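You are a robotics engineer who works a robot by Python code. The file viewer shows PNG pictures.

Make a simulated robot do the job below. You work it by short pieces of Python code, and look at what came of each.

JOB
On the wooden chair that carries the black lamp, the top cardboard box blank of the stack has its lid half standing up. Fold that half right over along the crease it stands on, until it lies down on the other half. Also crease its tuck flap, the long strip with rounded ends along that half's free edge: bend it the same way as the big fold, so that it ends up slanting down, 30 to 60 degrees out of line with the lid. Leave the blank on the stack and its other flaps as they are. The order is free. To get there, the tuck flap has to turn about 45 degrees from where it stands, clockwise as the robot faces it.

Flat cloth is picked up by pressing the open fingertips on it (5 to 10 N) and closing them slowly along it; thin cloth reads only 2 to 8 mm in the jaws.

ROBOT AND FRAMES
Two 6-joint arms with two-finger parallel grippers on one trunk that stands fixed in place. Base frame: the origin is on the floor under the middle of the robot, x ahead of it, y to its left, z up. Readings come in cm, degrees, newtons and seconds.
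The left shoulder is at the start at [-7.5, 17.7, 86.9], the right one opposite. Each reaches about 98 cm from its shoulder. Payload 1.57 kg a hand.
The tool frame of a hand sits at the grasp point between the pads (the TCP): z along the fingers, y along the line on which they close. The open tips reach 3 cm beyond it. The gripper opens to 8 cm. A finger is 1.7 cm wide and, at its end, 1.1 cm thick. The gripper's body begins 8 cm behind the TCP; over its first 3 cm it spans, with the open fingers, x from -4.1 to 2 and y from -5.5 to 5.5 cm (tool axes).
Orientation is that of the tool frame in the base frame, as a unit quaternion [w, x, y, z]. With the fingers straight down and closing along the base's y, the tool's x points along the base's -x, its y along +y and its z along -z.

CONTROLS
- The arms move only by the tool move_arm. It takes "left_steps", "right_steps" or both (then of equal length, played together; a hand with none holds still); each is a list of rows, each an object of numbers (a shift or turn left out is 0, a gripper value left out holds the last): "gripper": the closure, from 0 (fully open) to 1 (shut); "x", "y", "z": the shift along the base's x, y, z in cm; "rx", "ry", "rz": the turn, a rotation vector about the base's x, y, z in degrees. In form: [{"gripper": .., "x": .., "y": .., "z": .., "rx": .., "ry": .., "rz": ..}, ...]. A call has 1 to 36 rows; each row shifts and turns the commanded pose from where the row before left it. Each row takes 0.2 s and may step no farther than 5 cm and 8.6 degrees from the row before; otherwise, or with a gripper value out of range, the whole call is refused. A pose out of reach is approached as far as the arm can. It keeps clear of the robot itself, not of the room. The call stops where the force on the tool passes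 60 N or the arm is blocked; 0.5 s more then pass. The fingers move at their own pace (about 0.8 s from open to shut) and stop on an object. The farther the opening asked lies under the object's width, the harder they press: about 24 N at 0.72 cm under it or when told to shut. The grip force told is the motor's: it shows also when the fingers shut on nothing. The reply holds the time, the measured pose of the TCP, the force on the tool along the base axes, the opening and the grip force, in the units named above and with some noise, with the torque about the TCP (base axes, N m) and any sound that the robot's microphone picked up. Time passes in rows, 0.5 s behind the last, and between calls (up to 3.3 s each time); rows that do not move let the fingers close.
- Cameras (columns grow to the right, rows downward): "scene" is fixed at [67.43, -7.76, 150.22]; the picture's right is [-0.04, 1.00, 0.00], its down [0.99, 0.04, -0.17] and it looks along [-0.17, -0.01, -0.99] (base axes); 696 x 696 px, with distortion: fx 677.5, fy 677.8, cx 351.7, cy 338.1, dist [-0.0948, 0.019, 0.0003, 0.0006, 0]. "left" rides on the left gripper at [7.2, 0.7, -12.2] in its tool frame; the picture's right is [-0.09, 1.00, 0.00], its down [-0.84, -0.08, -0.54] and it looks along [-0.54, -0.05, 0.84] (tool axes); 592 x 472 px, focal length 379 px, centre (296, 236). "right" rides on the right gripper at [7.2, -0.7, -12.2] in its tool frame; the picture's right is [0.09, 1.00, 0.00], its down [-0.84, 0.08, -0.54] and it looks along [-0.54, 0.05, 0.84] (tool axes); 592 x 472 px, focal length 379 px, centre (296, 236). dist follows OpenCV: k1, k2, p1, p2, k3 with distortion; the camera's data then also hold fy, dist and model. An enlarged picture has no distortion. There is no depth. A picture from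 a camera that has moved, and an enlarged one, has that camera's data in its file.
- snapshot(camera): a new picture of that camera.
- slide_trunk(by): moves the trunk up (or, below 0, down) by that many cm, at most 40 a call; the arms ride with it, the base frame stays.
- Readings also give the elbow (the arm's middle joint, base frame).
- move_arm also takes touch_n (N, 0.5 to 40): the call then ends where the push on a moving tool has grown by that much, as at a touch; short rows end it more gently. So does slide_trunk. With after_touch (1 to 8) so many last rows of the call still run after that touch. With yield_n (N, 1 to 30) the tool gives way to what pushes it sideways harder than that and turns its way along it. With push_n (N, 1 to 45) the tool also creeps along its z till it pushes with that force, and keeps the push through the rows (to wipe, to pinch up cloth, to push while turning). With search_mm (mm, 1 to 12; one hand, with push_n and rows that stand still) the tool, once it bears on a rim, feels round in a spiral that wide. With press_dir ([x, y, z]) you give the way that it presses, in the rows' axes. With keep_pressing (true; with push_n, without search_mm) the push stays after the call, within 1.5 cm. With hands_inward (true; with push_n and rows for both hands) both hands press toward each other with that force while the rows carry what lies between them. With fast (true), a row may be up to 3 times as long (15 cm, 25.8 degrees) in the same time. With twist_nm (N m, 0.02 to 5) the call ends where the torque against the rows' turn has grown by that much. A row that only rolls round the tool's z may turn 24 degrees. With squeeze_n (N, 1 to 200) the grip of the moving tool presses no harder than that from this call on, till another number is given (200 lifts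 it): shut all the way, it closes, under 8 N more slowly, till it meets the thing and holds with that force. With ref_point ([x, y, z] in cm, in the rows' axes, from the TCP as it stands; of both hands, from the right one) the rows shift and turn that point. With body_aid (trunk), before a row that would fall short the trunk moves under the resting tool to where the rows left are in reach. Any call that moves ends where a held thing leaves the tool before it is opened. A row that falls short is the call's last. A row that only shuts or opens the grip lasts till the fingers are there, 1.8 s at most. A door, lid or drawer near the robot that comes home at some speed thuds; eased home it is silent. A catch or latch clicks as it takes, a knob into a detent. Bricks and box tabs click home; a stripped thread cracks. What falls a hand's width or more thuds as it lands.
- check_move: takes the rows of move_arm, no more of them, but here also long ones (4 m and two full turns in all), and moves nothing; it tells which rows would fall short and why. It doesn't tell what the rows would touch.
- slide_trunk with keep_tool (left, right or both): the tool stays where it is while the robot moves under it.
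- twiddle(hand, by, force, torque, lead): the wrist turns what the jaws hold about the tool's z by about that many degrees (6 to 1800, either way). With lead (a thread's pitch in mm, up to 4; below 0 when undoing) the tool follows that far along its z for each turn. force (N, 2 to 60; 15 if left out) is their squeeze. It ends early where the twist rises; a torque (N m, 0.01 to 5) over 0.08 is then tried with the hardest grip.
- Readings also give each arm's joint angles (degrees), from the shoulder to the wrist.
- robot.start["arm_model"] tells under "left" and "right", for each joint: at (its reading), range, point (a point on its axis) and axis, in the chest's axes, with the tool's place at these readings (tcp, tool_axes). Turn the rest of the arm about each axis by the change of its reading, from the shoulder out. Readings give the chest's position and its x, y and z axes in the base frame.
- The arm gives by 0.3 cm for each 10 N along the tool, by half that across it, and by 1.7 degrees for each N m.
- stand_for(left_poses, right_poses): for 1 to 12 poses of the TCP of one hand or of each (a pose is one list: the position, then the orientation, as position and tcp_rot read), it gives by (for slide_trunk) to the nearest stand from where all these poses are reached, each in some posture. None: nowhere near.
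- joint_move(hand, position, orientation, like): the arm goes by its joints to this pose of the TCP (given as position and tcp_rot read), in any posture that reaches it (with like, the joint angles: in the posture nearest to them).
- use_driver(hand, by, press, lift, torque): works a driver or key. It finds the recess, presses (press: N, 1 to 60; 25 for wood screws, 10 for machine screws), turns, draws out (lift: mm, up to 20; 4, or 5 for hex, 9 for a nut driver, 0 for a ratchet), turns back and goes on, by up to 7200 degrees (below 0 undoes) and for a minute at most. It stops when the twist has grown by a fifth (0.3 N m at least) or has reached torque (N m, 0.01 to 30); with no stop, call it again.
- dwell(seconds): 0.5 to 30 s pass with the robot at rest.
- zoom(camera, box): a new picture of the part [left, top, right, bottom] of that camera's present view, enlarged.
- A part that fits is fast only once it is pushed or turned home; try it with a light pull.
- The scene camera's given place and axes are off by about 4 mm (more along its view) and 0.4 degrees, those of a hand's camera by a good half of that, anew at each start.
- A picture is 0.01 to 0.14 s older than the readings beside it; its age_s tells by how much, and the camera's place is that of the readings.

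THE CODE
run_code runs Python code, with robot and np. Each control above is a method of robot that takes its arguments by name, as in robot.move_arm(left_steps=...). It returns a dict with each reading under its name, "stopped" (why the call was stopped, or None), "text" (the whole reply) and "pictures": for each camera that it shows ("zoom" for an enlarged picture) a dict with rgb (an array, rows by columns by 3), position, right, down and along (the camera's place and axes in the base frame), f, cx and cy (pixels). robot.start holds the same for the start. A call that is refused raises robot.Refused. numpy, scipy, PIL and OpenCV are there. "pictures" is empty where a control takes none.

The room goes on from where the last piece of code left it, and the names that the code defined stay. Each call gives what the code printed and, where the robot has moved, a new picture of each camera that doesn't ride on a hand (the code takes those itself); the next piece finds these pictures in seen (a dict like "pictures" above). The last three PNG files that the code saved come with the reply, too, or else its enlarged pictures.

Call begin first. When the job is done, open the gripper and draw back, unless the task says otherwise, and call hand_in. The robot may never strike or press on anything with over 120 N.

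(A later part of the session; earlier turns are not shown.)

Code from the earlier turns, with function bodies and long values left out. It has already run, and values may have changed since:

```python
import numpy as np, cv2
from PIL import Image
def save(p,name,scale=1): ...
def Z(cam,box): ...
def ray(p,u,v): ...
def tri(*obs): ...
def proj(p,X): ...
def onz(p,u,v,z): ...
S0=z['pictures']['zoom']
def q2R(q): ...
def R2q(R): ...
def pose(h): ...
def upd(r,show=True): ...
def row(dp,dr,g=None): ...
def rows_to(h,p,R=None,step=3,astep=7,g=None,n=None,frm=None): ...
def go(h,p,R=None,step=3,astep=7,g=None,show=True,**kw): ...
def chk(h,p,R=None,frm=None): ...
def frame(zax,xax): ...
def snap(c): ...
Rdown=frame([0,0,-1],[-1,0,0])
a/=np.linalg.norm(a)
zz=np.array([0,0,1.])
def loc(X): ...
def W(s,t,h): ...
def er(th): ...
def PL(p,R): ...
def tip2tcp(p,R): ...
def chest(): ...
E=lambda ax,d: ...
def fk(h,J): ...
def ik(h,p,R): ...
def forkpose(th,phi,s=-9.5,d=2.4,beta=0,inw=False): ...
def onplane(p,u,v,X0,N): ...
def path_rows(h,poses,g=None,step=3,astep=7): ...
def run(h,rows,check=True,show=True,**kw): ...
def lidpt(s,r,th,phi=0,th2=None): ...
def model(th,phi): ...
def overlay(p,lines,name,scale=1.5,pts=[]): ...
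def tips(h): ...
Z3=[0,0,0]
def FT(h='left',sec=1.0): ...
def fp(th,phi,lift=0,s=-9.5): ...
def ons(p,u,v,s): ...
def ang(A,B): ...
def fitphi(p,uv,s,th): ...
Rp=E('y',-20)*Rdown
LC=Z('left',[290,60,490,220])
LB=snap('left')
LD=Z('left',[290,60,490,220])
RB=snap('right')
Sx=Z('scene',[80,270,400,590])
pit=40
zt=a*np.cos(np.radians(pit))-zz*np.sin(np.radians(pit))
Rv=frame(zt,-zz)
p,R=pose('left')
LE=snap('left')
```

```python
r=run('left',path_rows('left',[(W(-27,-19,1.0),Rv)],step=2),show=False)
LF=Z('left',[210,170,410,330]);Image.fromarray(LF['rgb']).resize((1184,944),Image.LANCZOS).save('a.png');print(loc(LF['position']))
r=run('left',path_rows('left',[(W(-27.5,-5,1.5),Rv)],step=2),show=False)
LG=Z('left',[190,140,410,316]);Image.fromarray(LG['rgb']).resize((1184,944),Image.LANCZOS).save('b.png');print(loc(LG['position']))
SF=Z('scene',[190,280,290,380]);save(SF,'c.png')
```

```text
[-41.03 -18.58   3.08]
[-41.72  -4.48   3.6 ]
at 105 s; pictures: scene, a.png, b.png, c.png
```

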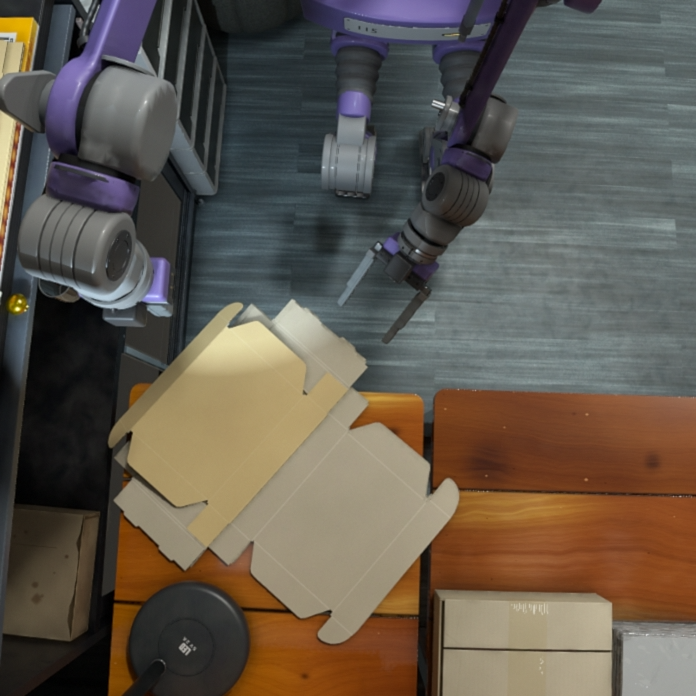

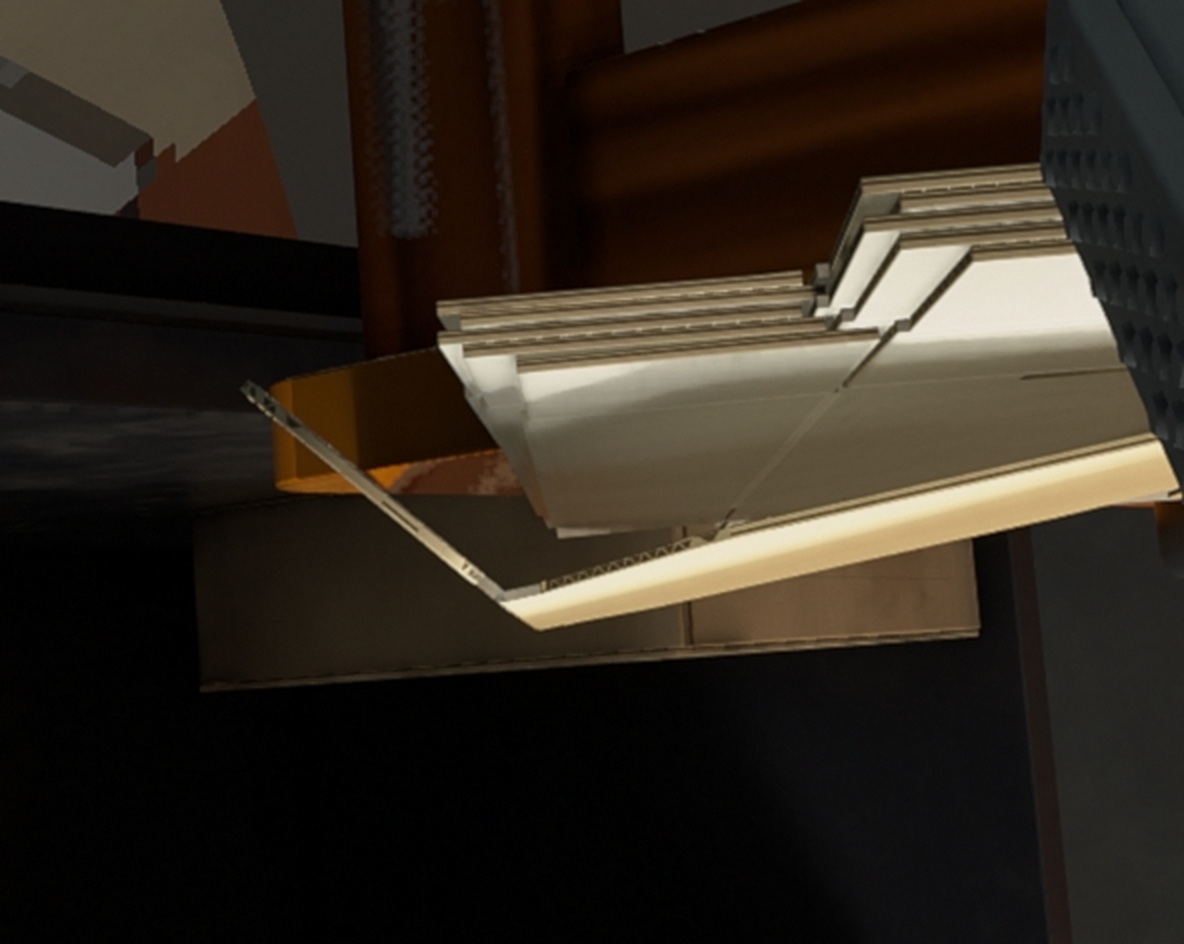

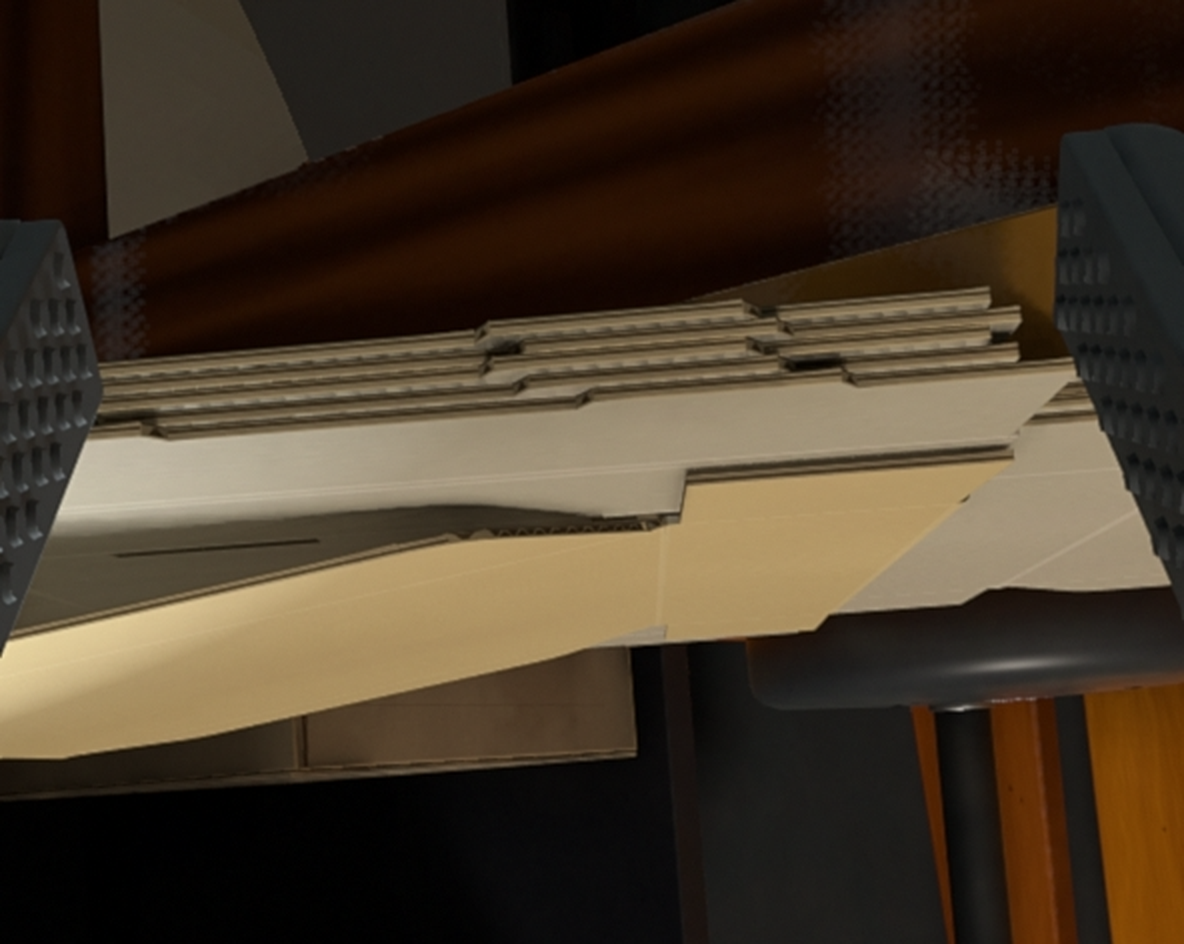

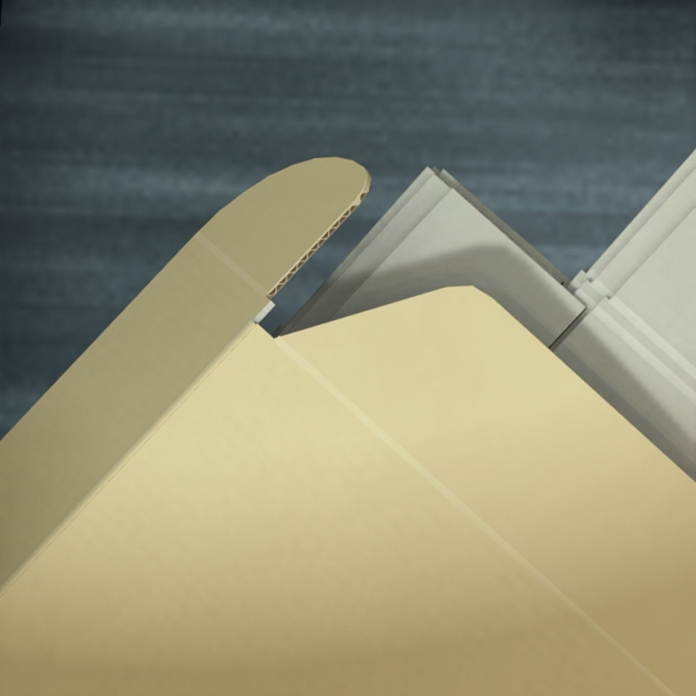

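```python
def o2(p,u,v,s): return ons(p,u/2-.25,v/2-.25,s)
fa=ang(o2(LF,503,597,-11.4),o2(LF,247,388,-11.4))
la=ang(o2(LF,1150,440,-14.6),o2(LF,735,531,-14.6))
la2=ang(o2(LF,980,535,10.6),o2(LF,540,629,10.6))
ba=ang(o2(LF,877,336,-16),o2(LF,518,370,-16))
wa=ang(o2(LG,1013,457,-16),o2(LG,688,482,-16))
print('flap',fa,'lid',la,la2,'base',ba,'back wall',wa)
Sa=Z('scene',[80,270,400,590])
r=upd(robot.dwell(seconds=30),False)
Sb=Z('scene',[80,270,400,590])
d=np.abs(cv2.GaussianBlur(Sa['rgb'].astype(float),(5,5),0)-cv2.GaussianBlur(Sb['rgb'].astype(float),(5,5),0)).max(2)
print(d.max(),(d>15).sum())
LG2=Z('left',[190,140,410,316]);Image.fromarray(LG2['rgb']).resize((1184,944),Image.LANCZOS).save('b.png')
```

```text
flap (223.3, 4.45) lid (172.0, 4.96) (172.2, 10.28) base (179.1, 4.05) back wall (180.2, 4.12)
16.7890625 2
at 135 s; pictures: scene, b.png
```

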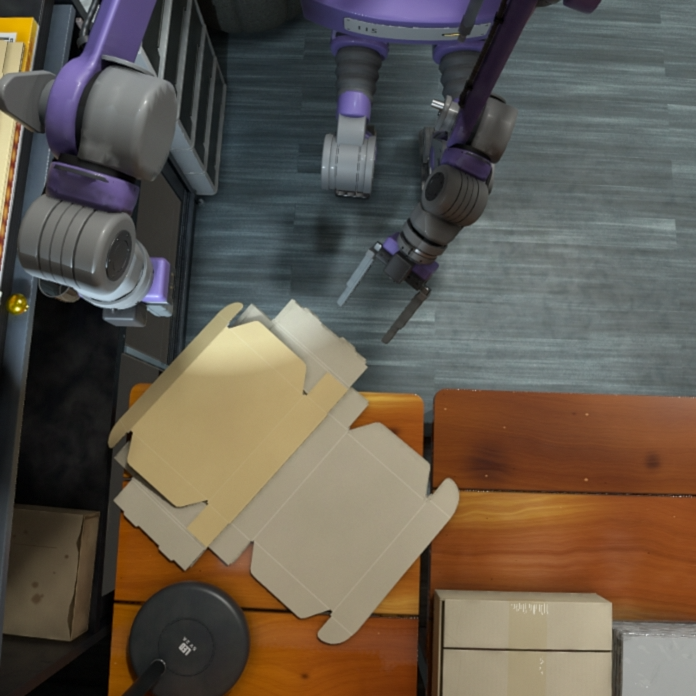

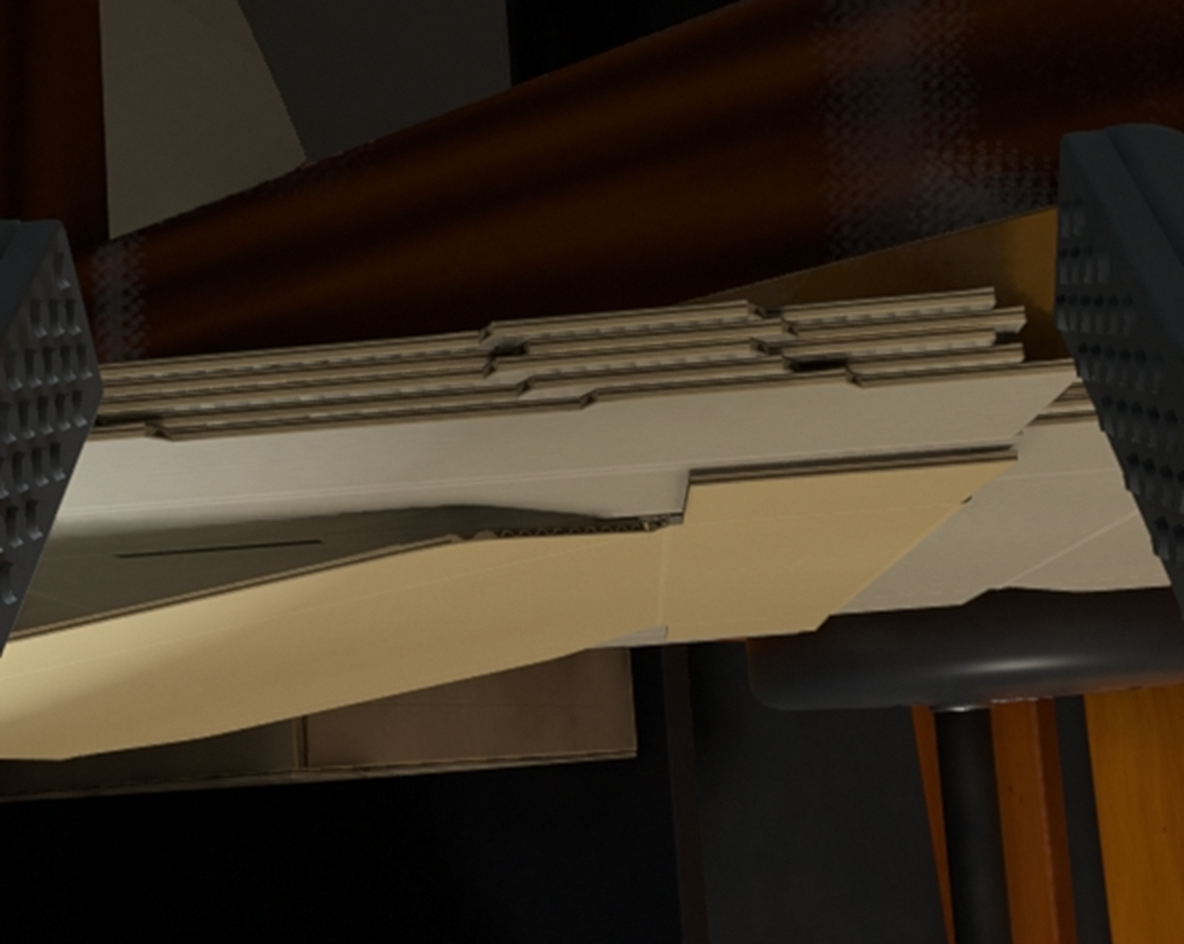

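```python
p,R=pose('left')
r=run('left',path_rows('left',[(p+[0,1,8],R),(np.array([44,8,72.]),E('y',-20)*Rdown)],step=2.5),show=False)
r=run('right',path_rows('right',[(np.array([45,-27,83.]),Rdown)],g=0,step=1.5))
r=upd(robot.dwell(seconds=2),False)
Sc=Z('scene',[100,280,480,660]);save(Sc,'a.png',1.3)
Image.fromarray(((Sc['rgb'].astype(float)+S0['rgb'])/2).astype(np.uint8)).save('b.png')
```

```text
t 139.6 stopped None
  left [43.97, 8.17, 72.0] [0.176, 0.0, 0.984, -0.001] F [0.3, -0.5, -0.2] T [-0.02, 0.0, -0.04] w 8.01 0.0 [-14.4, -4.0, 0.0, 103.0, -9.5, 57.2, 17.2]
  right [45.0, -27.15, 83.06] [0.001, 0.001, 1.0, 0.001] F [-0.1, 0.1, -1.1] T [-0.03, 0.01, -0.01] w 8.01 0.0 [12.7, 4.7, 0.0, 77.2, 3.2, 76.5, -13.0]
at 142 s; pictures: scene, a.png, b.png
```

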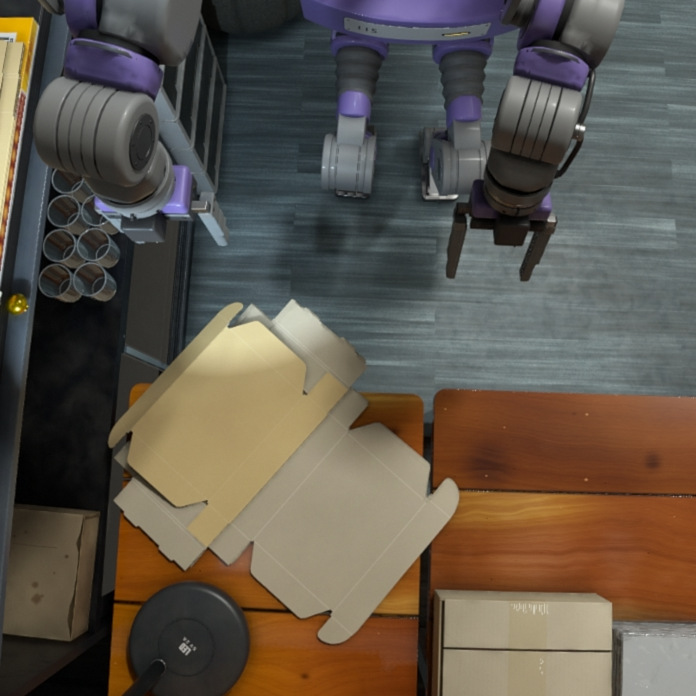

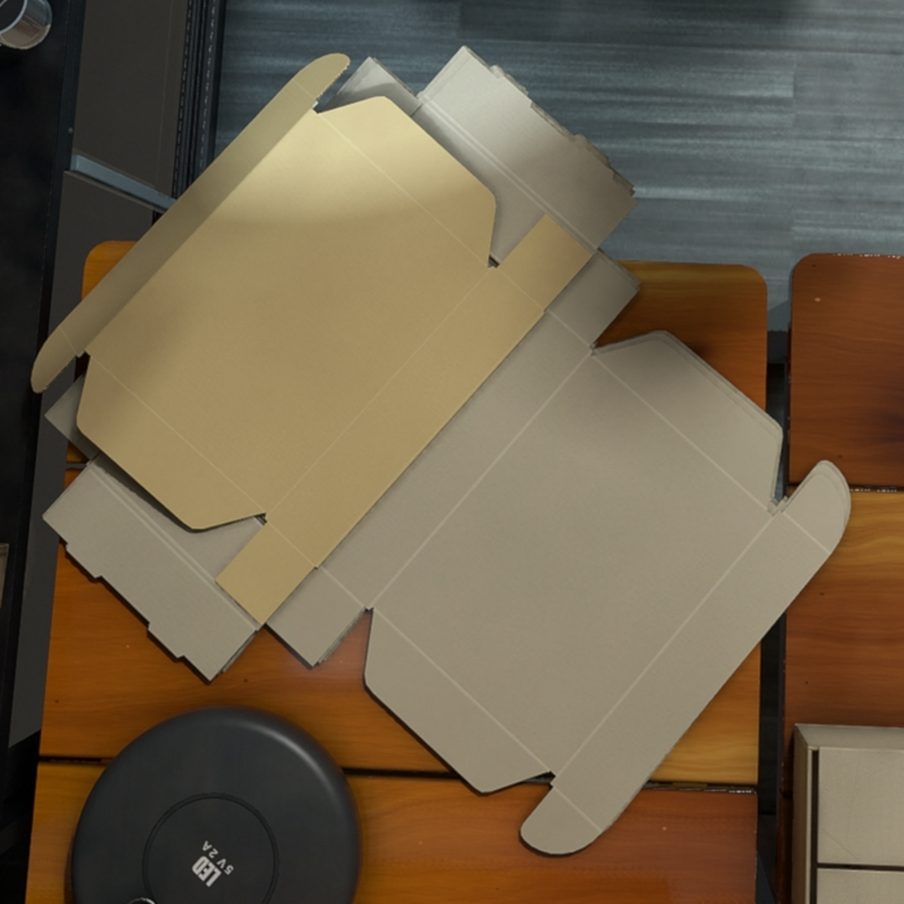

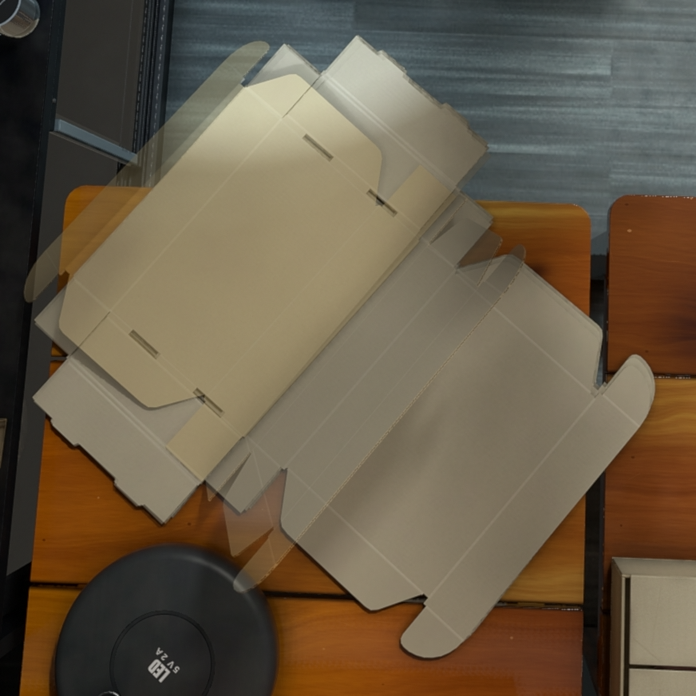

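Request:
hand_in()

```text
Handed in.
```

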